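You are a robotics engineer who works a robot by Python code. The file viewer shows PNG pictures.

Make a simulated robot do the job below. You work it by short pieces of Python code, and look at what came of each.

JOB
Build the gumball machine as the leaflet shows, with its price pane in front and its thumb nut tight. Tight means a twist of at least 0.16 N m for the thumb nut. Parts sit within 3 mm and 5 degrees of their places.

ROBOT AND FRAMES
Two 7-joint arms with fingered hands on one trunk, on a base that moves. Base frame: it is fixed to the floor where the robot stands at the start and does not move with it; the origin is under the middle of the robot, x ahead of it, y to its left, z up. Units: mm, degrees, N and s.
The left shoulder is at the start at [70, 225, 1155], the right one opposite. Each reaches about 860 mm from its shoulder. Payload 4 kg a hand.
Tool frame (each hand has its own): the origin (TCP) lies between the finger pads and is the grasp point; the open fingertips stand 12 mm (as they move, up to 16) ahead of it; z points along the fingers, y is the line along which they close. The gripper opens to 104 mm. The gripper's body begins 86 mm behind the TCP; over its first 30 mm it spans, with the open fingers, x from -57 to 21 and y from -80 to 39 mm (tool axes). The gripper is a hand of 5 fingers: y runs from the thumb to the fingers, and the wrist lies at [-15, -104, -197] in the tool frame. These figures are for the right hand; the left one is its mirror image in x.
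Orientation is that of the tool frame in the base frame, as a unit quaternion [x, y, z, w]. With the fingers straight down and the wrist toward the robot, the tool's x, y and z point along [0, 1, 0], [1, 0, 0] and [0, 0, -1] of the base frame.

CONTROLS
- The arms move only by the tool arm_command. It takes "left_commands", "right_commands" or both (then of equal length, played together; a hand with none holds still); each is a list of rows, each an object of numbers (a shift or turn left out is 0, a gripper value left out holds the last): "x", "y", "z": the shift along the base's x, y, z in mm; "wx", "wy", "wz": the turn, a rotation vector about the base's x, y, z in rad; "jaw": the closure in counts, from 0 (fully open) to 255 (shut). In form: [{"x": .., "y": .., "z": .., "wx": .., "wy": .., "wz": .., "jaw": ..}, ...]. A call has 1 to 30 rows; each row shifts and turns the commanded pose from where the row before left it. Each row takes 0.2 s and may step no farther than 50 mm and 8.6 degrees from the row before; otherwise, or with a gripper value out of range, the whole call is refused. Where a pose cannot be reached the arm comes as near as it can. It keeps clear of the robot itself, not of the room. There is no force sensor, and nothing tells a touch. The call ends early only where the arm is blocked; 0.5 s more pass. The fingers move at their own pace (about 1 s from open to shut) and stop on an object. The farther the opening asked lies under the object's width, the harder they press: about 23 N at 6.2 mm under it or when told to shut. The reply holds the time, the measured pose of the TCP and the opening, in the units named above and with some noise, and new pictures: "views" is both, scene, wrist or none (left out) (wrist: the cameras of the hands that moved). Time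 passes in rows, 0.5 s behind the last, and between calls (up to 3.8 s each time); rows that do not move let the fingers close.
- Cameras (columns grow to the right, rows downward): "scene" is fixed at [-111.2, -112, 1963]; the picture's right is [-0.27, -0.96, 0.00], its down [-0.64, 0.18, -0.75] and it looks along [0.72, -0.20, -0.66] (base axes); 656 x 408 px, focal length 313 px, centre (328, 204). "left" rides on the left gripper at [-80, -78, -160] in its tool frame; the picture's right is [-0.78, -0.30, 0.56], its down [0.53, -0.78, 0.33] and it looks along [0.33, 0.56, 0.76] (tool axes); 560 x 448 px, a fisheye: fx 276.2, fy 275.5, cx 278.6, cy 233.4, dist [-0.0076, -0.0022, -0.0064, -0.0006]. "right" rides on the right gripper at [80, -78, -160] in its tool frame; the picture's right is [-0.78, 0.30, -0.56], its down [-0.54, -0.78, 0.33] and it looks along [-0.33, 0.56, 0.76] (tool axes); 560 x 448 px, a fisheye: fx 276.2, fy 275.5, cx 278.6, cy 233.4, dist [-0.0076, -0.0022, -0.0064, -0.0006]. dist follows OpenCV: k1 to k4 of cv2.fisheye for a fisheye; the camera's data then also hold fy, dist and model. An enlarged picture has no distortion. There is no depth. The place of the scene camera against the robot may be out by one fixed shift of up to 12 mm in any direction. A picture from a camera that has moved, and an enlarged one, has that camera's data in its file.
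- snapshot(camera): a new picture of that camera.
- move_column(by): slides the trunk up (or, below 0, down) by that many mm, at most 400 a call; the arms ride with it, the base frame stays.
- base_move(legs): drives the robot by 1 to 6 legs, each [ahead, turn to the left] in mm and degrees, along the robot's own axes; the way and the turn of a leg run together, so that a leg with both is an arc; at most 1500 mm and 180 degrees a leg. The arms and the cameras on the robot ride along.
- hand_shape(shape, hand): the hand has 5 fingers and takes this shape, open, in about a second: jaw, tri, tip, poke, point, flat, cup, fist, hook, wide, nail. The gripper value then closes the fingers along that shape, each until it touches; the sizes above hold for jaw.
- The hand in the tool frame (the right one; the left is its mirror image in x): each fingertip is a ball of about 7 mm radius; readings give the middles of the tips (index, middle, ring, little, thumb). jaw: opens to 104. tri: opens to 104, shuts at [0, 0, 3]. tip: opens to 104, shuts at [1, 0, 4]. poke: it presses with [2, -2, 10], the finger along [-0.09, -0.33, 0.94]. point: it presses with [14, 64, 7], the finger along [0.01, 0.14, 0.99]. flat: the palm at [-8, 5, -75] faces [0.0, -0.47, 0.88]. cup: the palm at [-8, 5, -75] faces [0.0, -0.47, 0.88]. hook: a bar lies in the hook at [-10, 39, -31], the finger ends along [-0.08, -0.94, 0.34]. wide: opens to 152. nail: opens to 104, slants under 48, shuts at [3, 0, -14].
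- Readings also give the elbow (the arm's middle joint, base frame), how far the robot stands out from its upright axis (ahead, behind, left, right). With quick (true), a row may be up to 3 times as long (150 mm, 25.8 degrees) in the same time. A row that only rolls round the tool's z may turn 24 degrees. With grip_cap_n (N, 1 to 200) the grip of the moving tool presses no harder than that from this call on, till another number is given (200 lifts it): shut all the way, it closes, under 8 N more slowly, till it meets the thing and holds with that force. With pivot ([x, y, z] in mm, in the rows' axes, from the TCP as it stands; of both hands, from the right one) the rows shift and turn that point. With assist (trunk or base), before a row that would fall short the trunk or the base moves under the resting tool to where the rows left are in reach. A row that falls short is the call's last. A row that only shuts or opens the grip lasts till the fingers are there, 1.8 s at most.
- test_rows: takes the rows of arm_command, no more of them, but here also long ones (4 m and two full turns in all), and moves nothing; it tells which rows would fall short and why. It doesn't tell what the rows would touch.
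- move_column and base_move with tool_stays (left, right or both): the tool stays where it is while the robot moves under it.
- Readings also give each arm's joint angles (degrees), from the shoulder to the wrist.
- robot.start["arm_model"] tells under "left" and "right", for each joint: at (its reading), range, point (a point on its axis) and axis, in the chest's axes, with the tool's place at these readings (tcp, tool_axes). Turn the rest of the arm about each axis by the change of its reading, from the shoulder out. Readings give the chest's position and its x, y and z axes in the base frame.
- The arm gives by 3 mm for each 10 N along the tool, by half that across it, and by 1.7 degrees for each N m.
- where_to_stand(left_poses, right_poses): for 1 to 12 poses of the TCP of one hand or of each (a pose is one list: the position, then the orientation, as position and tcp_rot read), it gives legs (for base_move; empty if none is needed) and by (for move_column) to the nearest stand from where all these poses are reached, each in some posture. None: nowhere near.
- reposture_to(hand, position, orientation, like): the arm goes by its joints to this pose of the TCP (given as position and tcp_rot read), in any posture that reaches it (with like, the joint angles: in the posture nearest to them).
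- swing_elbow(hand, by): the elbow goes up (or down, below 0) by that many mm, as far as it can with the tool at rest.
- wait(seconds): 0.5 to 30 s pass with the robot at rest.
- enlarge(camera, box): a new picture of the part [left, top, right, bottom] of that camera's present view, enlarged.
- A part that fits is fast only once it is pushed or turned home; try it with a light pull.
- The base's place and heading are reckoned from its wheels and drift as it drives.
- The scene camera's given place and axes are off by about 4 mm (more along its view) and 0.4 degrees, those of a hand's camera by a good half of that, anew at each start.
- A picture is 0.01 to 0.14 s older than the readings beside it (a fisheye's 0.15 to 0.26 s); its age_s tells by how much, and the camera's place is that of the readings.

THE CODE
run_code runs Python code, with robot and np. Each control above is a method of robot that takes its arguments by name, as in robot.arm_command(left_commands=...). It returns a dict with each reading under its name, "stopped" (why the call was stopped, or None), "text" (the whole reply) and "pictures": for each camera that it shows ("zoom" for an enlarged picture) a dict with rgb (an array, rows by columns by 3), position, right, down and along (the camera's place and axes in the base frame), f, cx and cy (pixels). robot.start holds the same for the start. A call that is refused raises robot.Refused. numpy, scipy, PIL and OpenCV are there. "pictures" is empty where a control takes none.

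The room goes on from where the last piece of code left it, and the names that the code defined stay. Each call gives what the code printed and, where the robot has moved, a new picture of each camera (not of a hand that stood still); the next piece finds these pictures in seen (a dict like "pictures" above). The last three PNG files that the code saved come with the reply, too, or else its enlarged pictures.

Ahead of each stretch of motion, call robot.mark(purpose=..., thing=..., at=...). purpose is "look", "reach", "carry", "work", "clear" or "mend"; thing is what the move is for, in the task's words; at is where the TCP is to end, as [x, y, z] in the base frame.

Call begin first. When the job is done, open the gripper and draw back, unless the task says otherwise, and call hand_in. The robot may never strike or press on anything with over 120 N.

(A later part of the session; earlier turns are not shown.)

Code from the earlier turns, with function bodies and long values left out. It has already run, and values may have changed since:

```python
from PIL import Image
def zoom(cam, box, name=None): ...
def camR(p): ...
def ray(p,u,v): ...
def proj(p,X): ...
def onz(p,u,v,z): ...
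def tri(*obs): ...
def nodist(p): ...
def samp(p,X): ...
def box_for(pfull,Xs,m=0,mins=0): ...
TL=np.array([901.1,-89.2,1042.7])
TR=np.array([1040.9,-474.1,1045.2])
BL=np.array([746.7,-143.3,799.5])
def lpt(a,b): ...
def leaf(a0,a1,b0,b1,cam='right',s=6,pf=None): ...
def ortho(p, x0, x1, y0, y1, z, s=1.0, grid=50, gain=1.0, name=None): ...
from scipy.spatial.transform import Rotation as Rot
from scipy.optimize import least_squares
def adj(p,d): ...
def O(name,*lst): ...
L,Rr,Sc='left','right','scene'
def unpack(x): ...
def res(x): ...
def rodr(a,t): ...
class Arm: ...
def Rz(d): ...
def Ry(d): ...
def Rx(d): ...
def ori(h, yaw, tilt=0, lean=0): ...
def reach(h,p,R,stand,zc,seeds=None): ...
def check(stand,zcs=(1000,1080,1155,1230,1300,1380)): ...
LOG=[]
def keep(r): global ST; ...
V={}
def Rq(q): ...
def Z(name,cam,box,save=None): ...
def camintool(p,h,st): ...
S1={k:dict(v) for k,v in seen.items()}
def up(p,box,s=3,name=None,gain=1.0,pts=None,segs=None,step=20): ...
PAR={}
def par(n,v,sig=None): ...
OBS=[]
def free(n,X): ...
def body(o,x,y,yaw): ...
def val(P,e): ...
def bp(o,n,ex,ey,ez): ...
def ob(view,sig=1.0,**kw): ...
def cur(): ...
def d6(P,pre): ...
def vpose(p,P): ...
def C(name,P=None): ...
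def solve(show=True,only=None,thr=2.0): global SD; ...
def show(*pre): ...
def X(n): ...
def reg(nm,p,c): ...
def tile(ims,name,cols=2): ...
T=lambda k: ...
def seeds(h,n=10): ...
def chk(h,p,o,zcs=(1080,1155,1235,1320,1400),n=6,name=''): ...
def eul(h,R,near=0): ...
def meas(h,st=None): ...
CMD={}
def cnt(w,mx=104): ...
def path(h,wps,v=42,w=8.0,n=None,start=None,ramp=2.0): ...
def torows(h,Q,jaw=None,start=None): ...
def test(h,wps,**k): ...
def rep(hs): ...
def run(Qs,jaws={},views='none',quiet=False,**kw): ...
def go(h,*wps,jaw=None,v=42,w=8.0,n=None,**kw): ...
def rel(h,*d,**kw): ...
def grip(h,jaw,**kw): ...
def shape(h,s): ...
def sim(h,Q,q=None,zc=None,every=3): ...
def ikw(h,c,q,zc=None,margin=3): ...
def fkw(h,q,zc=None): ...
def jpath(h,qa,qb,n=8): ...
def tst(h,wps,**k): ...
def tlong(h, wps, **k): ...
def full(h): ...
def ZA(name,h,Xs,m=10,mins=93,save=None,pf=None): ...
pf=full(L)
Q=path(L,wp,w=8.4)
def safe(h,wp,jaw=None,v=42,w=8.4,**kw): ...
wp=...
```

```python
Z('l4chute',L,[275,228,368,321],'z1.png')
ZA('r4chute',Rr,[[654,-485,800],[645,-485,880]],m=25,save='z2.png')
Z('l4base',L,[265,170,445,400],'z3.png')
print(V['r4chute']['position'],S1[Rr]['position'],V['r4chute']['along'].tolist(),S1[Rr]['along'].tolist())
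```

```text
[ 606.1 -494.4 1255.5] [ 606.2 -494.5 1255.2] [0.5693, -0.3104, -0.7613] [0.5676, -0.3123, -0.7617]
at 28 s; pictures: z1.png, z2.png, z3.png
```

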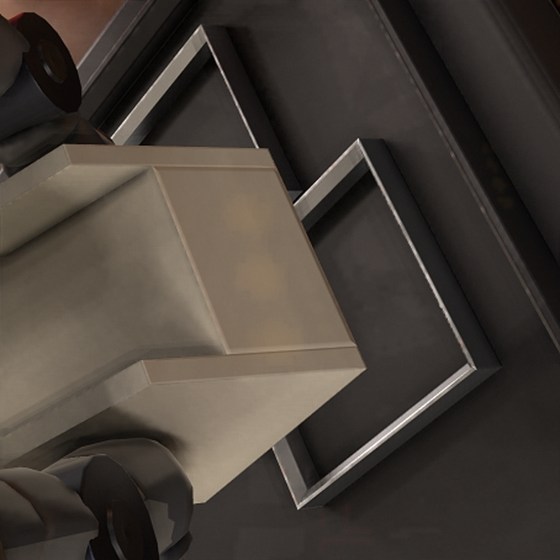

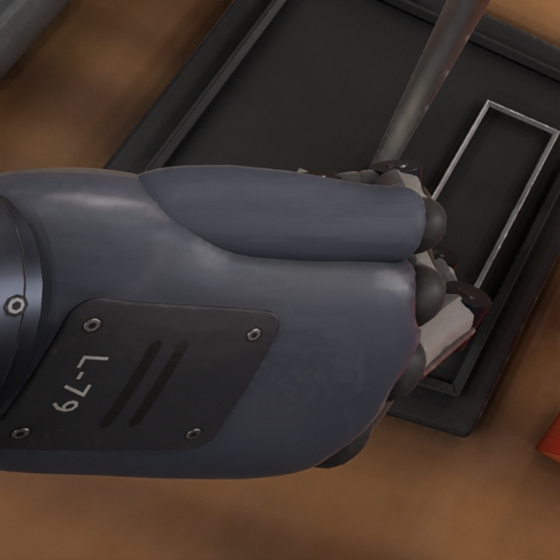

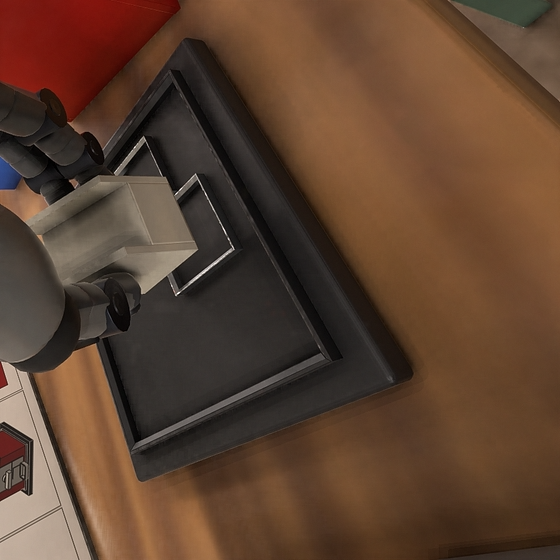

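```python
par('M.fz',797); bp('M','cNLb','M.cn','M.cw','M.fz'); bp('M','cNRb','M.cn','-M.cw','M.fz')
ob('l4chute',cNR=(358,139),cNL=(476,368),cFL=(297,509),xNR=(200,25),cNLb=(500,367),cNRb=(383,140))
ob('l4base',1.5,rNL=(333,361),rNR=(172,70),rFL=(134,452))
ob('r4chute',xFL=(488,100))
solve();show('cam','tz','M.'); show(f'st{len(LOG)-1}')
def fitpose(items,p0,R0,sp=(5,5,5),sr=(5,5,5),verbose=True,extra=None):
    # items: (view, model xyz, (u,v))
    Cs={w:C(w) for w,_,_ in items}
    def f(x):
        R=Rot.from_rotvec(np.radians(x[3:])).as_matrix()@R0; p=p0+x[:3]
        r=[proj(Cs[w],R@np.array(m,float)+p)-uv for w,m,uv in items]
        return np.r_[np.concatenate(r),x[:3]/np.array(sp),x[3:]/np.array(sr),extra(p,R) if extra else []]
    s=least_squares(f,np.zeros(6),loss='soft_l1',f_scale=2); x=s.x; sd=np.sqrt(np.diag(np.linalg.inv(s.jac.T@s.jac)))
    R=Rot.from_rotvec(np.radians(x[3:])).as_matrix()@R0; p=p0+x[:3]
    if verbose: print('pose',p.round(2),'rpy',Rot.from_matrix(R).as_euler('xyz',degrees=True).round(2),'sd',sd.round(2),'\n res',s.fun[:2*len(items)].round(1))
    return p,R
def Mp(x,y,z): P=cur(); return np.r_[(Rz(P['M.yaw'])@[x,y,0])[:2]+[P['M.x'],P['M.y']],z]
def MR(): return Rz(PAR['M.yaw'][0])
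def toM(p): P=cur(); return Rz(-P['M.yaw'])@(np.array(p)-[P['M.x'],P['M.y'],0])
def aim(h,p,R,pt,Rt,c=None):
    # commanded 6-vector that takes the held thing from (p,R) to (pt,Rt)
    c=CMD[h] if c is None else c; D=Rt@R.T
    return np.r_[pt+D@(c[:3]-p),eul(h,D@ori(h,*c[3:]),c[3])]
l,w_,hl,hh=18.92,15.86,31.53,51.33
it=[('l4chute',m,uv) for m,uv in [((-l,w_,hl),(149,384)),((-l,-w_,hl),(64,144)),((-l,w_,0),(366,368)),((-l,-w_,0),(268,149)),((l,w_,0),(203,503))]]
p,R=fitpose(it,np.array([645,-485,828.]),MR())
print(toM(p)); P=cur(); print(aim(L,p,R,Mp((P['M.cf']+P['M.cn'])/2,0,P['M.fz']),MR()))
```

```text
rms 0.69 n 160
  big ('rFR', 'r1pock') [0.6 2.5]
  big ('c2', 'l1coin') [-2.6 -1.3]
  big ('c3', 'l1coin') [0.7 2.1]
  big ('doFNb', 'r0door') [0.7 2.3]
  big ('doFN', 'l1door') [ 1.7 -2.8]
  big ('doFNb', 'l1door') [0.6 2.5]
camleft.0=-0.03±0.78 camleft.1=0.07±0.53 camleft.2=-0.73±0.84 camleft.3=-0.11±0.07 camleft.4=0.06±0.06 camleft.5=-0.18±0.07 camright.0=1.11±0.77 camright.1=1.25±0.58 camright.2=0.81±1.00 camright.3=-0.24±0.07 camright.4=0.16±0.05 camright.5=-0.04±0.08 camscene.0=4.39±3.41 camscene.1=3.84±3.77 camscene.2=1.78±2.20 camscene.3=-0.52±0.15 camscene.4=-0.48±0.13 camscene.5=-0.18±0.09
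tz=780.86±1.05
M.x=684.09±0.64 M.y=-482.35±0.54 M.yaw=6.12±0.11 M.rz=801.46±1.14 M.top=1073.36±1.02 M.cf=-8.69±0.27 M.cn=-51.78±0.28 M.cw=18.48±0.09 M.bf=42.12±0.32 M.bn=-32.66±0.28 M.bl=-22.13±0.22 M.br=-55.33±0.23 M.rim=66.90±0.23 M.rimz=800.91±1.26 M.fz=796.73±1.17
st7left.0=0.01±0.29 st7left.1=0.06±0.29 st7left.2=-0.07±0.29 st7left.3=0.01±0.05 st7left.4=-0.01±0.05 st7left.5=-0.01±0.05 st7right.0=0.04±0.28 st7right.1=0.20±0.28 st7right.2=-0.01±0.30 st7right.3=0.04±0.04 st7right.4=-0.01±0.04 st7right.5=0.02±0.05
pose [ 643.92 -482.37  827.16] rpy [ 0.85 -0.21  5.65] sd [0.38 0.16 0.34 0.18 0.2  0.19] 
 res [ 0.4 -0.2 -0.3 -0.4 -0.4  0.8 -0.3  0.   0.5 -0.2]
[-39.94   4.26 827.16]
[ 655.19 -488.27  824.62  -83.24  -27.78    0.85]
at 28 s; pictures: none, as the robot has not moved
```

```python
SIGS=(0.4,0.1)
for k,v in PAR.items():
    if k.startswith('st'): v[2]=SIGS[0] if int(k[-1])<3 else SIGS[1]
def tocam(view,p,R): c=C(view); Rc=camR(c); return Rc@(p-c['position']),Rc@R
def fromcam(view,h_): c=C(view); Rc=camR(c); return Rc.T@h_[0]+c['position'],Rc.T@h_[1]
held=tocam('l4chute',p,R)
c=aim(L,p,R,Mp(-30.24,0,P['M.fz']+8),MR())
go(L,c+[-1,0,10,0,0,0],c,v=15)
```

```text
left at [ 655.  -487.4  832.2  -83.2  -27.6    1.2] err [-0.2  0.9 -0.4  0.   0.1  0.4] w 24.9 q [  76.    4. -118.  102.   18.  -46.   41.] elb [ 607. -111. 1146.] zc 1236.4
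at 29 s; pictures: scene, left
```

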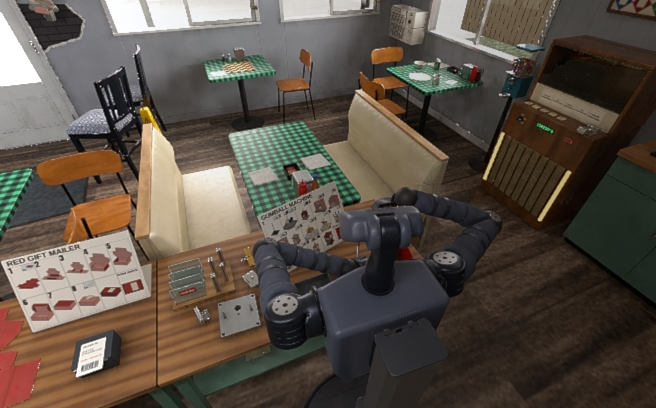

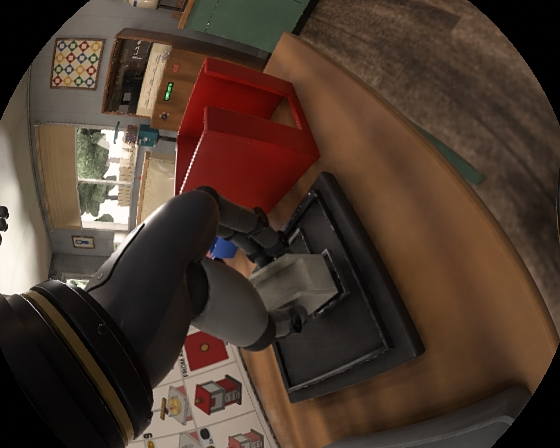

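```python
Z('l5chute',L,[275,228,368,321],'z1.png');
```

```text
at 29 s; pictures: z1.png
```

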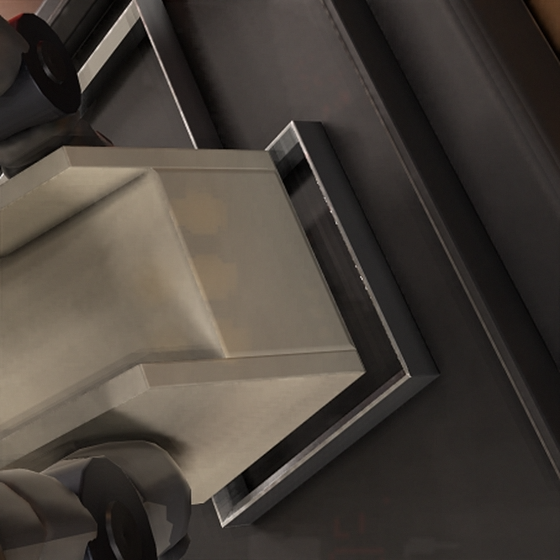

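```python
ob('l5chute',cNR=(293,121),cNL=(410,376),cFL=(222,527),cNLb=(439,375),cNRb=(322,122))
solve(thr=3)
it=[('l5chute',m,uv) for m,uv in [((-l,w_,hl),(148,388)),((-l,-w_,hl),(63,146)),((-l,w_,0),(365,372)),((-l,-w_,0),(268,151)),((l,w_,0),(201,504))]]
p,R=fitpose(it,*fromcam('l5chute',held),sp=(1,1,1),sr=(1,1,1)); P=cur()
print(toM(p),(P['M.cf']+P['M.cn'])/2,P['M.fz']); c=aim(L,p,R,Mp((P['M.cf']+P['M.cn'])/2,0,P['M.fz']),MR()); print(c-CMD[L])
```

```text
rms 0.67 n 165
pose [ 655.18 -485.41  805.12] rpy [-0.23 -0.2   5.69] sd [0.34 0.15 0.3  0.17 0.19 0.19] 
 res [ 0.2 -0.   0.2 -0.3 -0.4  0.4 -0.4 -0.1  0.5  0. ]
[-29.5   -0.1  805.12] -30.24079783588268 797.0377079969176
[-0.62 -0.08 -8.09  0.44  0.19 -0.23]
at 29 s; pictures: none, as the robot has not moved
```

```python
go(L,c+[0,0,-0.6,0,0,0],v=5)
Z('l6chute',L,[275,228,368,321],'z1.png');
robot.mark(purpose='clear',thing='chute',at=[600,-470,900])
grip(L,cnt(50,102))
Z('l7chute',L,[275,228,368,321],'z2.png');
```

```text
left at [ 654.4 -488.8  824.5  -82.8  -27.5    0.6] err [-0.2 -0.5  0.6 -0.   0.1 -0. ] w 24.6 q [  75.    4. -118.  101.   17.  -46.   41.] elb [ 608. -114. 1139.] zc 1236.4
left at [ 655.2 -486.6  822.2  -82.7  -27.4    0.6] err [ 0.6  1.7 -1.7  0.1  0.2 -0. ] w 50.6 q [  75.    4. -118.  101.   17.  -46.   41.] elb [ 608. -114. 1139.] zc 1236.4
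tips [[-9.2, 32.1, 4.8], [8.1, 31.9, 3.1], [25.4, -8.5, -57.1], [36.2, -8.3, -62.9], [-0.1, -34.0, 3.2]]
at 32 s; pictures: scene, left, z1.png, z2.png
```

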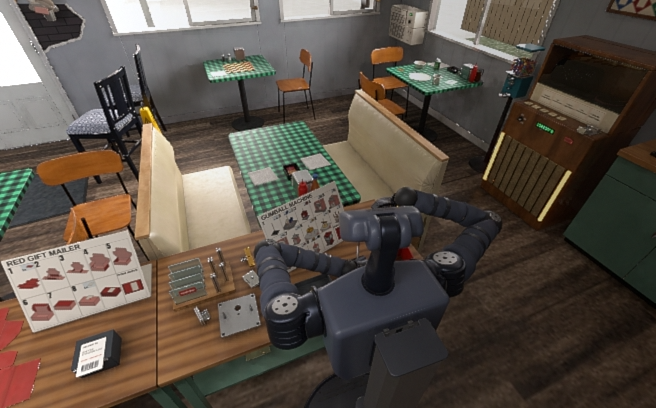

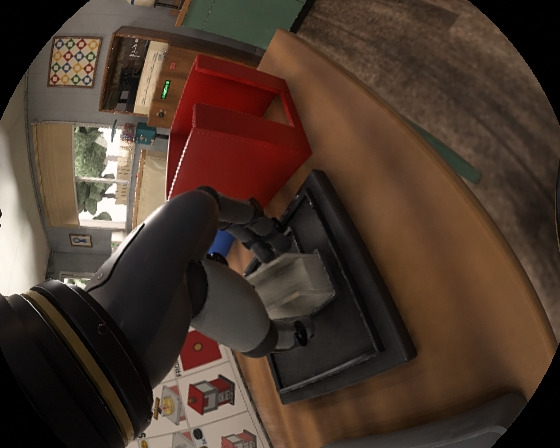

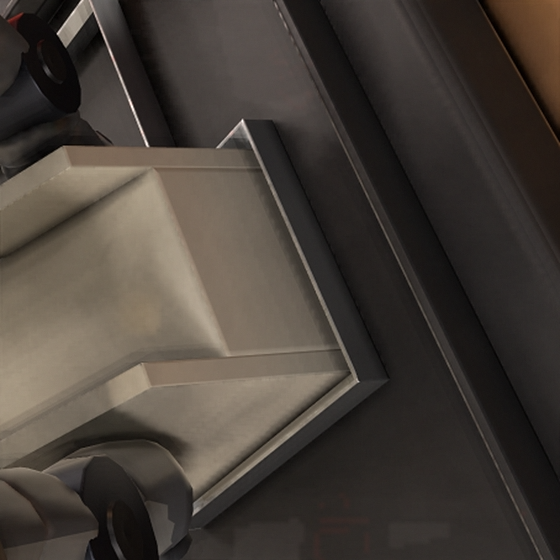

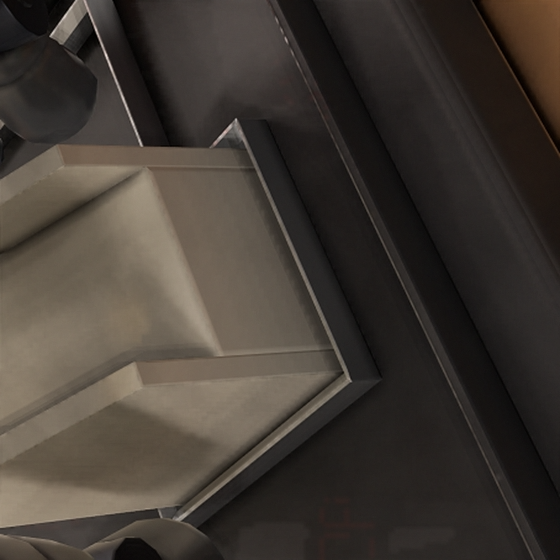

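```python
Z('l7body',L,[160,50,325,215],'z1.png')
Z('r7box',Rr,[215,235,310,330])
tile([up(V['r7box'],[40,60,260,330],3,gain=1.6),up(V['l1box'],[270,440,410,540],4,gain=1.4),up(V['r7box'],[230,300,400,440],4,gain=1.3),up(V['l1box'],[400,370,520,490],4,gain=1.3)],'z2.png')
```

```text
at 32 s; pictures: z1.png, z2.png
```

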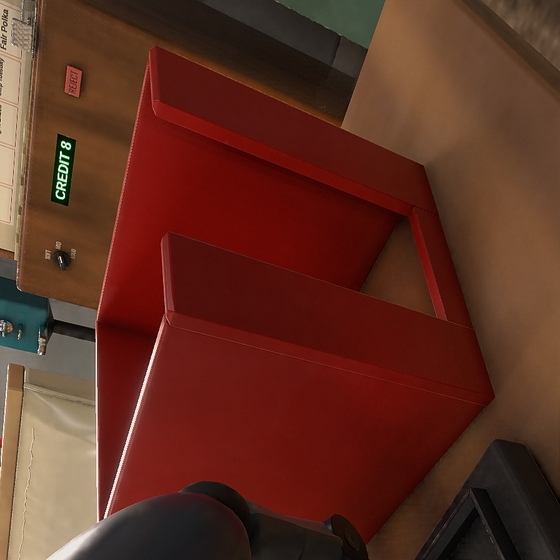

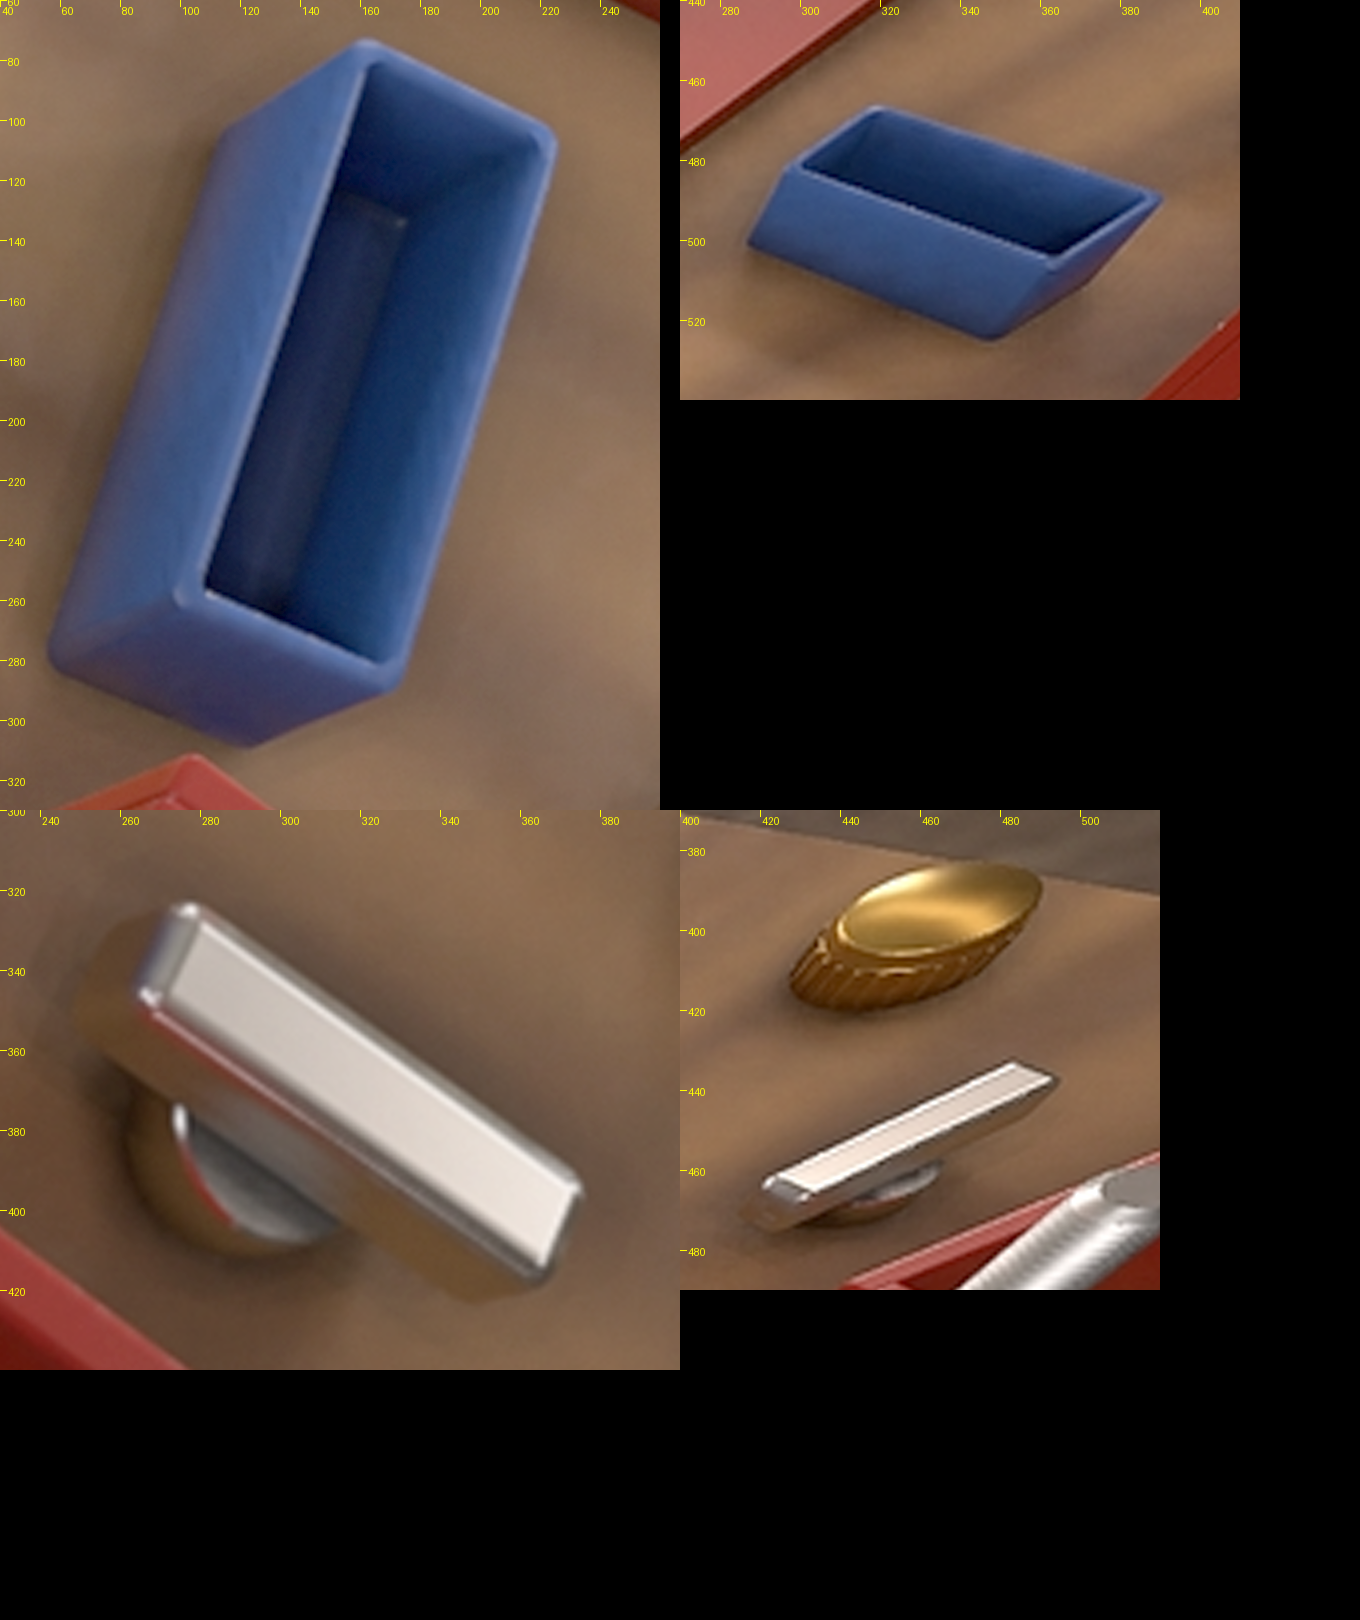

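```python
body('box',820,-628,10)
for k,v in dict(l=35,w=14,h=36).items(): par('box.'+k,v)
for n,sx,sy in [('FL','','' ),('FR','','-'),('NL','-',''),('NR','-','-')]:
    bp('box','bx'+n,sx+'box.l',sy+'box.w',T('box.h'));bp('box','bx'+n+'b',sx+'box.l',sy+'box.w','tz')
ob('r7box',1.5,bxFL=(159.3,71),bxFR=(228,104),bxNR=(172,292.7),bxNL=(97,261.3),bxNLb=(54,281.3),bxNRb=(123.3,310.7),bxFLb=(115.3,102.3))
ob('l1box',1.5,bxFR=(319,465.8),bxFL=(296.5,482.5),bxNL=(362.5,507),bxNR=(392,489),bxFLb=(286,501),bxNLb=(348,526))
body('han',790,-700,0)
for k,v in dict(l=4,w=24,h=25).items(): par('han.'+k,v)
for n,sx,sy in [('FL','','' ),('FR','','-'),('NL','-',''),('NR','-','-')]: bp('han','ha'+n,sx+'han.l',sy+'han.w',T('han.h'))
ob('r7box',haFL=(280.8,327.5),haNL=(272,344.5),haFR=(372.5,395.5),haNR=(365,413.8))
ob('l1box',haFL=(424.5,462.5),haNL=(433,465.5),haFR=(483.5,433.3),haNR=(492.5,437.5))
body('bod',675,-660,0)
for k,v in dict(a=62,h=105,s=31,sill=12).items(): par('bod.'+k,v)
for n,sx,sy in [('FL','','' ),('FR','','-'),('NL','-',''),('NR','-','-')]:
    bp('bod','bo'+n,sx+'bod.a',sy+'bod.a',T('bod.h'));bp('bod','bo'+n+'b',sx+'bod.a',sy+'bod.a','tz')
bp('bod','boSL','-bod.a','bod.s',T('bod.h'));bp('bod','boSR','-bod.a','-bod.s',T('bod.h'));bp('bod','bosL','-bod.a','bod.s',T('bod.sill'));bp('bod','bosR','-bod.a','-bod.s',T('bod.sill'))
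ob('l7body',2,boNLb=(495,397),boNRb=(423,166),boNL=(168,324),boNR=(150,48),boSL=(166,233),boSR=(155,110),bosL=(448,321),bosR=(413,207),boFR=(96,321))
ob('r1body',2,boNLb=(84,301),boNL=(151,315),boFL=(322,36),boNR=(405,476),boFLb=(236,73),boSL=(219,360),boSR=(347,440))
ob('r7box',2,boFL=(104,310))
solve(thr=2);show('cam','tz','box','han','bod','M.')
```

```text
rms 0.73 n 203
  big ('rFR', 'r1pock') [0.9 2.8]
  big ('c2', 'l1coin') [-2.6 -1.3]
  big ('c3', 'l1coin') [0.7 2.2]
  big ('doFNb', 'r0door') [0.7 2.3]
  big ('doFN', 'l1door') [ 1.6 -3. ]
  big ('doFNb', 'l1door') [0.6 2.4]
  big ('boNL', 'l7body') [  1.9 -10.1]
  big ('boSR', 'l7body') [ 0.2 -6.7]
camleft.0=-0.19±0.80 camleft.1=-0.48±0.53 camleft.2=-0.98±0.85 camleft.3=-0.08±0.08 camleft.4=0.15±0.07 camleft.5=-0.17±0.08 camright.0=1.45±0.77 camright.1=0.73±0.64 camright.2=1.04±1.01 camright.3=-0.25±0.08 camright.4=0.15±0.07 camright.5=0.01±0.09 camscene.0=5.61±3.41 camscene.1=3.46±3.79 camscene.2=1.75±2.30 camscene.3=-0.53±0.15 camscene.4=-0.40±0.13 camscene.5=-0.12±0.09
tz=781.00±1.12
box.x=822.78±0.96 box.y=-631.94±0.95 box.yaw=8.75±0.33 box.l=34.41±0.22 box.w=13.44±0.20 box.h=35.24±0.71
han.x=800.85±1.16 han.y=-716.45±1.57 han.yaw=-4.01±0.48 han.l=3.59±0.17 han.w=21.17±0.19 han.h=23.49±1.66
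bod.x=677.48±0.82 bod.y=-666.22±0.86 bod.yaw=-5.66±0.20 bod.a=62.33±0.25 bod.h=108.94±0.57 bod.s=30.55±0.42 bod.sill=11.70±0.80
M.x=684.76±0.65 M.y=-482.22±0.57 M.yaw=6.18±0.11 M.rz=801.84±1.16 M.top=1073.76±1.05 M.cf=-8.54±0.27 M.cn=-51.69±0.28 M.cw=18.48±0.08 M.bf=42.20±0.32 M.bn=-32.53±0.28 M.bl=-22.15±0.22 M.br=-55.35±0.22 M.rim=66.95±0.23 M.rimz=801.34±1.27 M.fz=797.04±1.17
at 32 s; pictures: none, as the robot has not moved
```

```python
OBS[:]=[o for o in OBS if (o[0],o[1]) not in (('boNL','l7body'),('boSR','l7body'))]
wl=[(632,-486,872,-83,-28,0),(630,-260,940,-10,-12,0),(640,60,950,80,0,0),(651,189,885,111.5,0,0)]
wr=[(760,-615,1000,5,5,0),(822.8,-632,875,8.75,10,0)]
print(tlong(L,wl)); print(tlong(Rr,wr))
robot.mark(purpose='reach',thing='coin box',at=[823,-632,810])
shape(Rr,'tri')
QL=path(L,wl,w=8.4); QR=path(Rr,wr,n=len(QL)-8); QR=np.vstack([np.tile(CMD[Rr],(8,1)),QR]); print(len(QL))
run({L:QL,Rr:QR},{L:[cnt(50,102)]*5+[cnt(40,102)],Rr:cnt(88,102)})
print(ST['right_fingertips'])
```

```text
28 rows: every row is in reach
9 rows: every row is in reach
right tri 102.1 [[8.9, 58.2, 3.2], [-8.7, 59.7, 4.7], [-25.5, -7.2, -52.5], [-36.2, -8.5, -55.7], [-0.1, -59.3, 2.2]]
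27
left at [652.8 188.3 883.7 111.4  -0.    0. ] err [ 1.8 -0.7 -1.3 -0.1 -0.   0. ] w 41.3 q [ 68.  71. -88.  94.  55. -98. 136.] elb [ 397.  177. 1186.] zc 1231.6
right at [ 822.8 -633.   875.6    8.5    9.7   -0. ] err [ 0.  -1.   0.6 -0.3 -0.3 -0. ] w 90.4 q [ 48.  60. -63.  95.  58. -45.  35.] elb [ 466. -853. 1117.] zc 1231.6
[[9.0, 51.7, 3.8], [-9.0, 51.4, 4.3], [-25.5, -6.9, -54.8], [-37.2, -9.0, -62.2], [-0.2, -52.8, 2.4]]
at 39 s; pictures: scene, right, left
```

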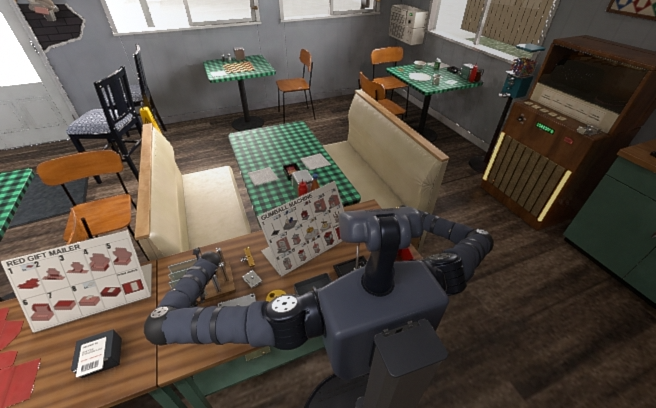

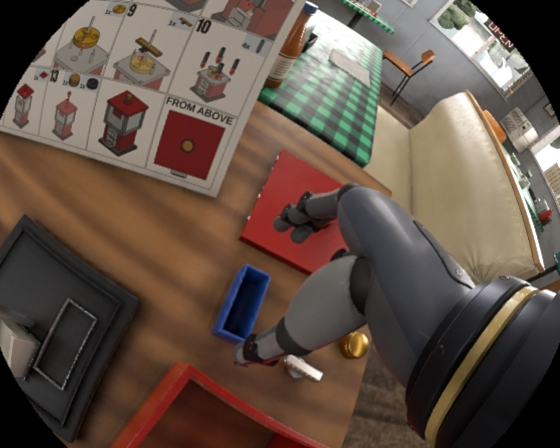

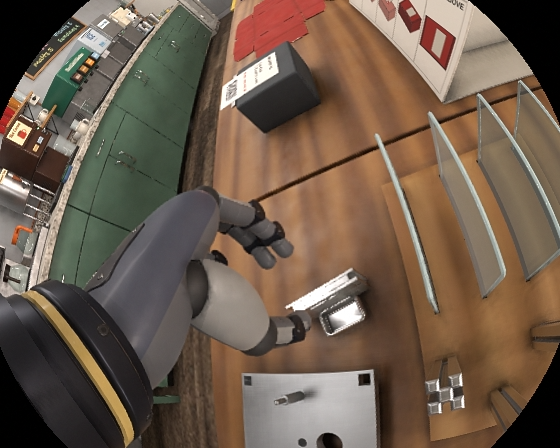

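```python
Z('r8box',Rr,[195,258,288,351],'z1.png');Z('r8han',Rr,[280,310,373,403],'z2.png');Z('l8post',L,[405,348,498,441],'z3.png')
Z('l8door',L,[280,255,373,348]);Z('l8pane',L,[365,70,560,330]);Z('r8pock',Rr,[0,280,130,410]);Z('l8deck',L,[230,340,390,448]);
```

```text
at 39 s; pictures: z1.png, z2.png, z3.png
```

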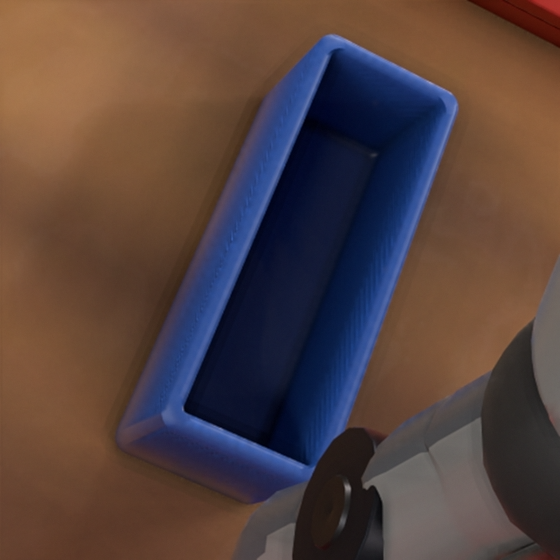

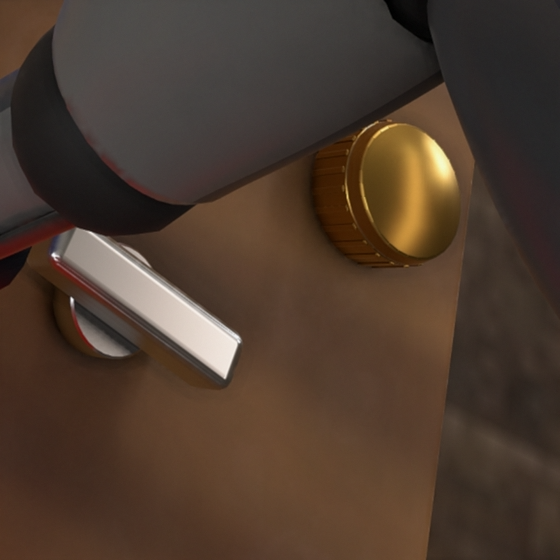

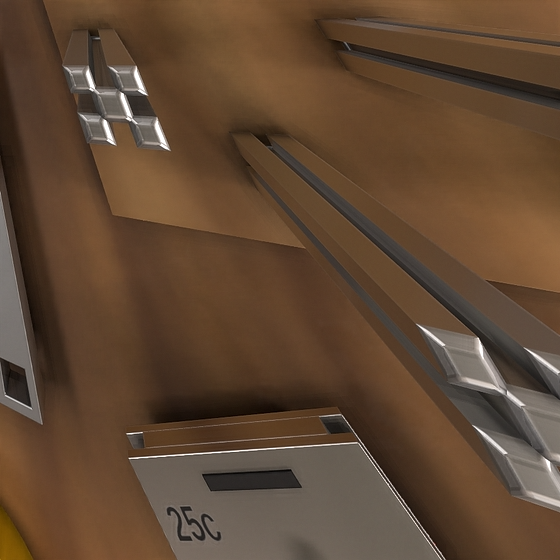

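```python
for i,k in enumerate(['l8door','l8pane','r8pock']): Image.fromarray(V[k]['rgb']).save(f'z{i+1}.png')
```

```text
at 39 s; pictures: z1.png, z2.png, z3.png
```

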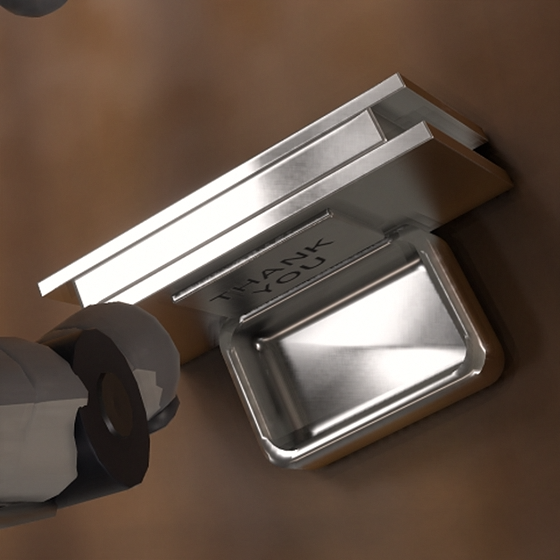

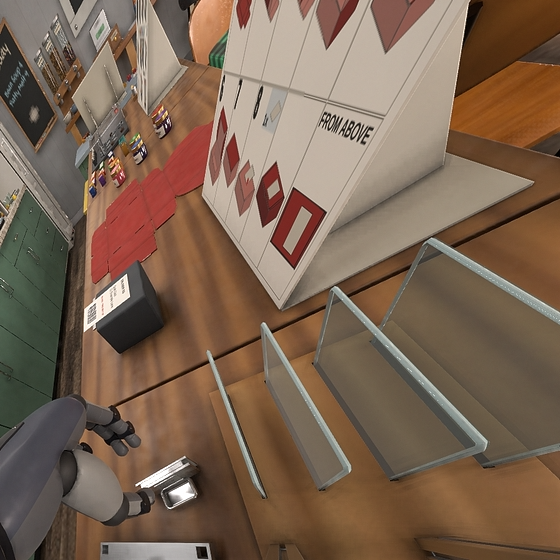

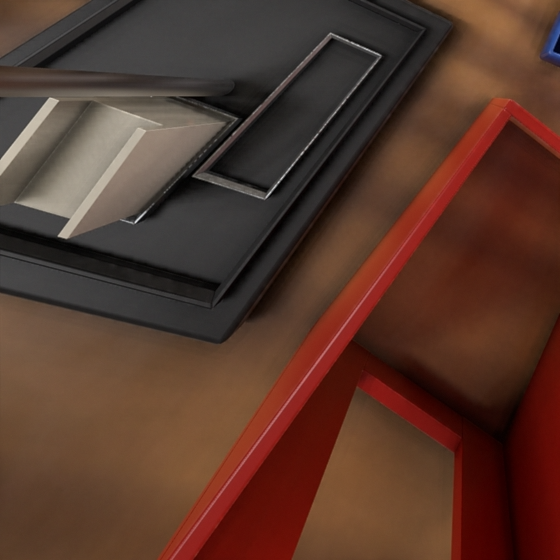

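```python
ob('r8box',2,bxFL=(327,30),bxFR=(461,97),bxNL=(161,424),bxNLb=(113,444))
ob('r8pock',xFL=(330,33),xFR=(382,56),xNR=(267,198),xNL=(192,175),cFR=(241,118),cNR=(135,222))
ob('r8han',1.5,haFR=(239,343),haNR=(224,378),haNL=(61,259))
ob('l8door',1.5,doBF=(398,74),doBN=(37,285),doFF=(433,137),doFFb=(514,185))
ob('l8post',c4=(358,441),c3=(129,458),dFR=(42,423))
solve(thr=2.5);show('cam','tz','box','han','bod','M.','door','coin')
```

```text
rms 0.7 n 221
  big ('rFR', 'r1pock') [0.8 2.8]
  big ('c2', 'l1coin') [-2.9 -1.3]
  big ('doFN', 'l1door') [ 1.6 -2.9]
camleft.0=0.22±0.70 camleft.1=-0.50±0.44 camleft.2=-1.38±0.72 camleft.3=-0.07±0.08 camleft.4=0.16±0.07 camleft.5=-0.15±0.07 camright.0=2.03±0.72 camright.1=0.50±0.60 camright.2=0.15±0.87 camright.3=-0.21±0.08 camright.4=0.21±0.06 camright.5=0.04±0.08 camscene.0=5.11±3.40 camscene.1=2.50±3.76 camscene.2=-0.38±2.13 camscene.3=-0.51±0.15 camscene.4=-0.42±0.13 camscene.5=-0.12±0.09
tz=780.73±0.93
box.x=822.74±0.84 box.y=-632.19±0.73 box.yaw=8.96±0.23 box.l=34.50±0.17 box.w=13.40±0.15 box.h=35.03±0.62
han.x=800.98±0.98 han.y=-717.06±1.18 han.yaw=-3.42±0.37 han.l=3.71±0.13 han.w=21.19±0.16 han.h=22.71±1.31
bod.x=677.53±0.78 bod.y=-666.94±0.75 bod.yaw=-5.41±0.19 bod.a=62.41±0.25 bod.h=109.17±0.60 bod.s=31.29±0.44 bod.sill=11.46±0.79
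M.x=685.06±0.59 M.y=-482.54±0.48 M.yaw=6.21±0.11 M.rz=800.53±0.93 M.top=1074.02±0.90 M.cf=-8.45±0.26 M.cn=-51.81±0.25 M.cw=18.61±0.07 M.bf=42.28±0.29 M.bn=-32.61±0.26 M.bl=-22.18±0.20 M.br=-55.68±0.19 M.rim=67.28±0.21 M.rimz=800.13±1.03 M.fz=795.69±0.95
door.x=650.85±0.43 door.y=190.59±0.45 door.yaw=111.72±0.16 door.t=5.73±0.09 door.w=36.88±0.09 door.h=43.49±0.25
coin.x=774.70±0.41 coin.y=-28.80±0.33 coin.yaw=26.31±0.15 coin.w=37.21±0.15 coin.h=25.99±0.13 coin.z=805.85±0.96
at 39 s; pictures: none, as the robot has not moved
```

```python
def caps(a,b,r,r2=None,n=None):
    a=np.array(a,float);b=np.array(b,float);r2=r if r2 is None else r2; n=n or max(2,int(np.linalg.norm(b-a)/(0.6*min(r,r2)))+1)
    return [np.r_[a+(b-a)*t,r+(r2-r)*t] for t in np.linspace(0,1,n)]
def handsph(h,w,shp='tri'):
    g=w/2+7; S={}
    fx={'tri':[9,-9],'tip':[2],'jaw':[6,-11,-28,-43],'wide':[6,-11,-28,-43]}[shp]; kn=[12,-8,-28,-47]
    S['fing']=[]
    for x,k in zip(fx,kn):
        S['fing']+=caps((x,g,3.5),((x+k)/2,g*0.6+24,-35),7,10)+caps(((x+k)/2,g*0.6+24,-35),(k,26,-75),10,12)
    S['thumb']=caps((0,-g,3),(3,-g*0.75-12,-35),7,10)+caps((3,-g*0.75-12,-35),(3,-42,-85),10,19)
    if len(fx)<4: S['curl']=[s for x in ([-25,-38] if shp=='tri' else [-9,-25,-38]) for s in caps((x,-8,-58),(x-4,18,-45),8,10)+caps((x-4,18,-45),(x-8,26,-75),10,11)]
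    S['palm']=[s for x in (6,-17,-40) for s in caps((x,18,-88),(x*0.7-4,-50,-130),18,24)]
    S['wrist']=caps((-15,-66,-146),(-15,-104,-197),38,46)
    S['cam']=[np.array([80,-78,-160,23.])]+caps((10,-85,-175),(80,-82,-170),9)
    out={}
    for k,v in S.items():
        v=np.array(v,float)
        if h==L: v[:,0]*=-1
        out[k]=v
    return out
OB={}
def obox(name,c,half,R=np.eye(3)): OB[name]=(np.array(c,float),np.array(half,float),R)
def sdf(o,X):
    c,hf,R=o; d=np.abs((X-c)@R)-hf; return np.linalg.norm(np.maximum(d,0),axis=-1)+np.minimum(d.max(-1),0)
def clear(h,Q,w,shp='tri',skip=(),thr=15,arm=True,extra=None,zc=None):
    S=handsph(h,w,shp); 
    if extra is not None: S['held']=np.array(extra,float)
    best={}; q=np.array(ST[h+'_joint angles'])
    Q=np.atleast_2d(Q)
    for i,c in enumerate(Q):
        R=ori(h,*c[3:]); W={k:(v[:,:3]@R.T+c[:3],v[:,3]) for k,v in S.items()}
        if arm:
            q=ikw(h,c,q,zc=zc,margin=0)[0]; _,_,Ps=fkw(h,q,zc); f=np.array(caps(Ps[3],Ps[5],55,45)); W['fore']=(f[:,:3],f[:,3])
        for k,(Xw,r) in W.items():
            for n,o in OB.items():
                if n in skip or (k,n) in skip: continue
                d=(sdf(o,Xw)-r).min()
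                if d<best.get((k,n),(1e9,))[0]: best[(k,n)]=(d,i)
    print('clear:',', '.join(f'{k}/{n} {d:.0f}@{i}' for (k,n),(d,i) in sorted(best.items(),key=lambda t:t[1][0]) if d<thr) or 'all > %d'%thr)
def setbody(x,y,yaw,z0):
    R=Rz(yaw); c=np.array([x,y,z0+54.5])
    obox('bodyL',c+R@[0,60.3,0],(62.4,2.1,54.5),R);obox('bodyR',c+R@[0,-60.3,0],(62.4,2.1,54.5),R);obox('bodyB',c+R@[60.3,0,0],(2.1,62.4,54.5),R)
    obox('bodyFL',c+R@[-60.3,46.7,0],(2.1,15.7,54.5),R);obox('bodyFR',c+R@[-60.3,-46.7,0],(2.1,15.7,54.5),R)
P=cur(); setbody(P['bod.x'],P['bod.y'],P['bod.yaw'],781)
obox('table',(780,-200,760),(300,600,21),Rz(7)); obox('rod',Mp(0,0,935),(4,4,139)); obox('base',Mp(0,0,790),(78,78,10),MR())
lc=(TL+TR)/2+(BL-TL)/2+[0,-9,-5]; e1=(TR-TL)/np.linalg.norm(TR-TL); e2=(BL-TL)-e1*((BL-TL)@e1); e2/=np.linalg.norm(e2)
obox('leaflet',lc,(212,160,5),np.array([e1,e2,np.cross(e1,e2)]).T)
obox('tray',(620,-272,795),(92,82,15),Rz(7)); obox('chute',Mp(-30,0,822),(19,16,26),MR())
obox('handle',(801,-717,792),(12,23,12),Rz(-3))
g=np.array([822.8,-632.8,810,8.96,10,0]); tg=np.r_[Mp(4.8,-39.5,825),6.2,10,0]
wp=[g,g+[0,0,80,0,0,0],(760,-590,945,7,10,0),(705,-535,900,6.2,10,0),tg+[0,0,20,0,0,0],tg]
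clear(Rr,path(Rr,wp[:1]),90,thr=20)
clear(Rr,path(Rr,wp[1:],start=g,v=15),69,thr=25,extra=[(x,y,29,6) for x in(-13,13) for y in(-34,34)])
```

```text
clear: fing/table 17@2, thumb/table 19@2
clear: held/base -12@25, held/table -4@0, held/chute -0@23, held/bodyB 11@10, held/bodyL 12@10, fing/base 13@25, thumb/base 15@25, thumb/chute 16@23, palm/bodyL 19@25, fing/table 21@0, curl/bodyL 21@25, thumb/table 23@0, thumb/bodyB 23@0, held/rod 25@23
at 39 s; pictures: none, as the robot has not moved
```

```python
go(Rr,g,v=30)
grip(Rr,255,grip_cap_n=15)
robot.mark(purpose='carry',thing='coin box',at=tg[:3].round().tolist())
wp=[g+[0,0,70,0,0,0],(762,-590,945,7,10,0),(705,-535,900,6.2,10,0),tg+[0,-1,14,0,0,0]]
if 45<ST['right_gripper_width']<72: safe(Rr,wp,v=35)
```

```text
right at [ 821.1 -632.7  810.6    9.1    9.6   -0. ] err [-1.7  0.1  0.6  0.2 -0.4 -0. ] w 90.4 q [ 44.  56. -66.  88.  55. -37.  33.] elb [ 467. -842. 1094.] zc 1233.1
right at [ 821.2 -632.6  810.4    9.1    9.6   -0. ] err [-1.6  0.2  0.4  0.2 -0.4 -0. ] w 66.8 q [ 44.  56. -66.  88.  55. -37.  33.] elb [ 467. -842. 1094.] zc 1233.1
tips [[9.1, 38.2, 3.9], [-9.1, 38.0, 3.9], [-25.2, -7.4, -55.9], [-38.0, -7.7, -63.2], [-0.6, -43.4, 3.5]] 
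12 rows: every row is in reach
right at [ 694.4 -523.2  840.8    6.5    9.9   -0.3] err [ 0.3 -0.9  1.8  0.3 -0.1 -0.3] w 63.4 q [ 35.  57. -67. 121.  24. -57.  70.] elb [ 442. -846. 1082.] zc 1235.5
at 45 s; pictures: scene, right
```

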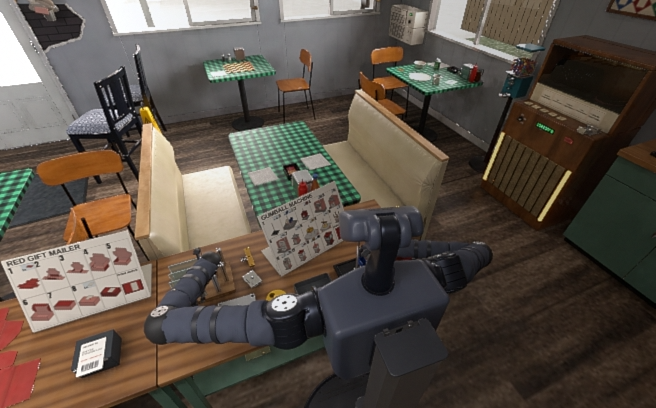

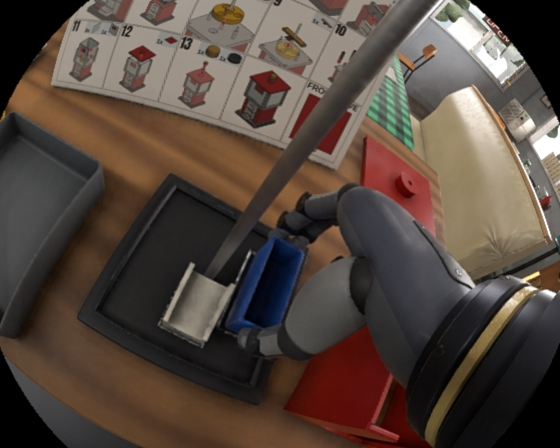

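```python
print(ST['right_fingertips'])
Z('r9box',Rr,[200,228,320,348],'z1.png');Z('r9base',Rr,[70,165,290,410],'z2.png');up(V['r9box'],[60,20,520,540],2,'z3.png',gain=1.6);
```

```text
[[7.7, 37.7, 3.8], [-8.5, 37.0, 4.6], [-25.2, -5.5, -65.0], [-37.0, -5.7, -70.4], [1.1, -42.0, 2.3]]
at 45 s; pictures: z1.png, z2.png, z3.png
```

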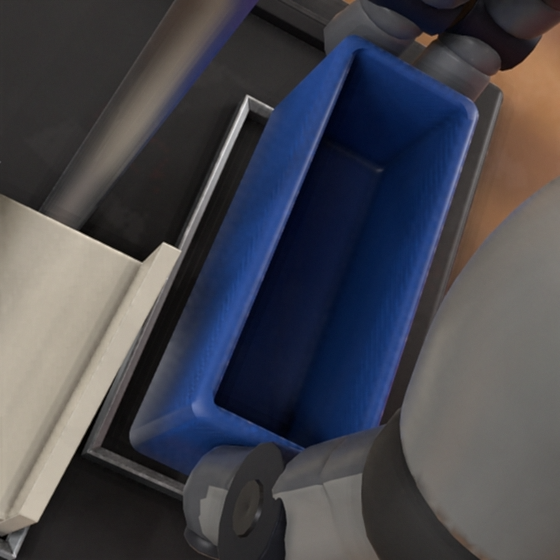

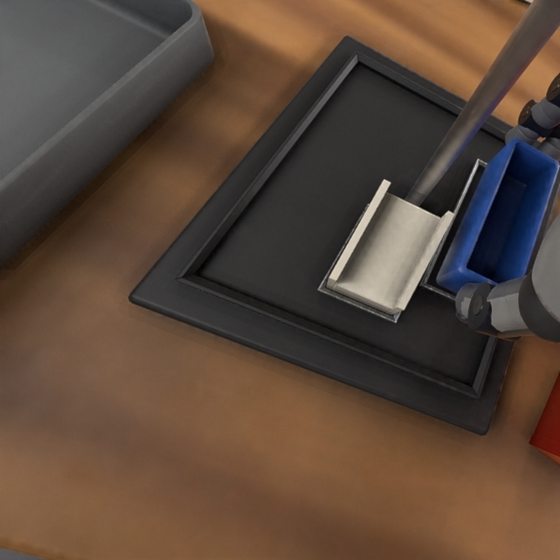

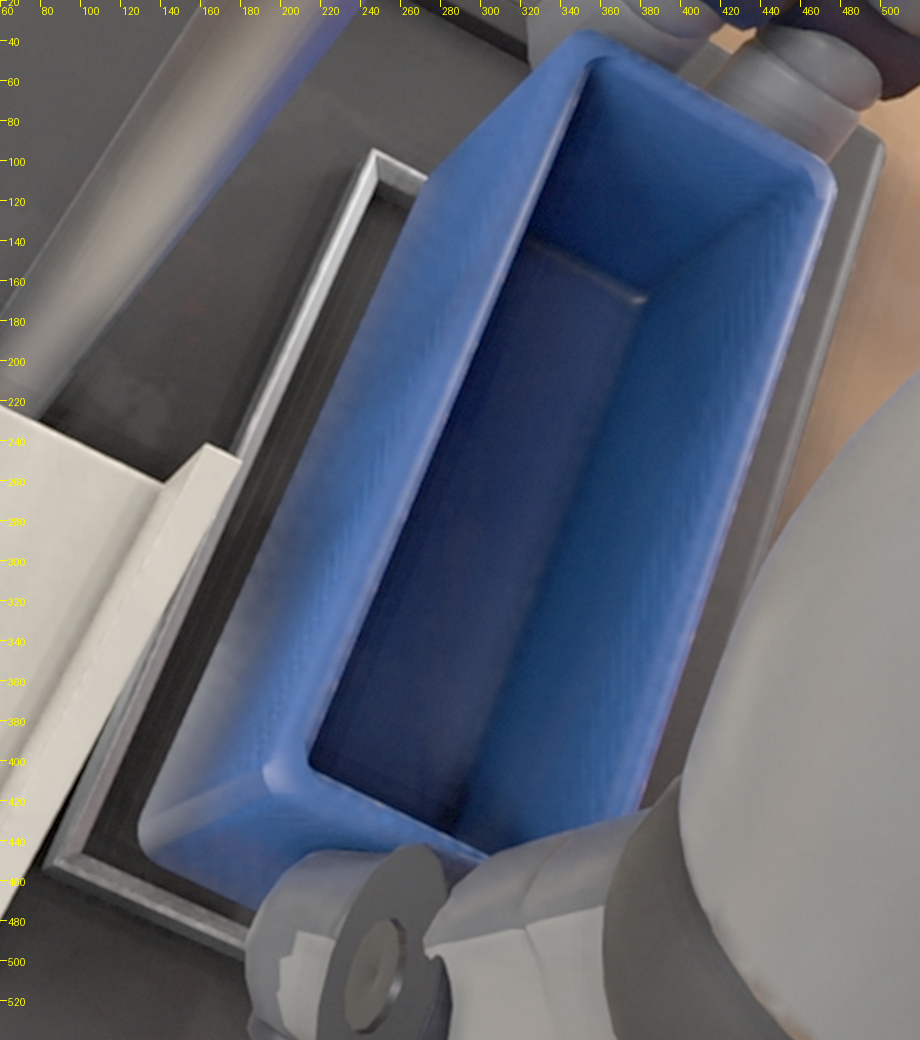

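```python
ob('r9box',xFL=(246,94),xNL=(81,453)); ob('r9base',cNL=(318,289),cNR=(396,321)); ob('r9base',2,rFL=(356,52),rNL=(176,278),rNR=(478,398))
solve(thr=3);P=cur();show('M.')
l,w_,h_=P['box.l'],P['box.w'],P['box.h']
it=[('r9box',m,uv) for m,uv in [((l,w_,h_),(349,32)),((l,-w_,h_),(483,107)),((-l,w_,h_),(189,414)),((-l,w_,0),(125,444)),((l,w_,0),(274,108))]]
p,R=fitpose(it,np.array([693,-522,811.]),MR(),sp=(3,2,2),sr=(2,2,2)); print(toM(p))
pt=Mp((P['M.bf']+P['M.bn'])/2,(P['M.bl']+P['M.br'])/2,P['M.fz']); c=aim(Rr,p,R,pt,MR()); print(toM(pt),c-CMD[Rr])
```

```text
rms 0.72 n 228
M.x=684.97±0.58 M.y=-482.53±0.48 M.yaw=6.16±0.10 M.rz=800.61±0.92 M.top=1074.07±0.89 M.cf=-8.51±0.23 M.cn=-51.82±0.23 M.cw=18.60±0.07 M.bf=42.26±0.27 M.bn=-32.82±0.22 M.bl=-22.00±0.17 M.br=-55.60±0.19 M.rim=67.24±0.19 M.rimz=800.19±1.01 M.fz=795.76±0.93
pose [ 692.08 -521.93  811.17] rpy [0.61 0.56 5.32] sd [0.34 0.18 0.59 0.33 0.32 0.16] 
 res [ 0.6  0.6 -4.  -0.1  0.3 -0.6 -0.5  1.9  2.2 -2. ]
[  2.84 -39.93 811.17]
[  4.72 -38.8  795.76] [  1.44   1.62 -15.39   0.85  -0.62   0.55]
at 45 s; pictures: none, as the robot has not moved
```

```python
held=tocam('r9box',p,R)
go(Rr,c+[0,0,8,0,0,0],c+[0,0,-0.8,0,0,0],v=6)
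Z('r10box',Rr,[200,228,320,348],'z1.png');
```

```text
right at [ 696.8 -519.2  825.     7.     9.6    0.6] err [ 1.3  1.5  2.2 -0.   0.2  0. ] w 63.0 q [ 35.  56. -69. 119.  21. -56.  71.] elb [ 443. -841. 1074.] zc 1234.4
at 46 s; pictures: scene, right, z1.png
```

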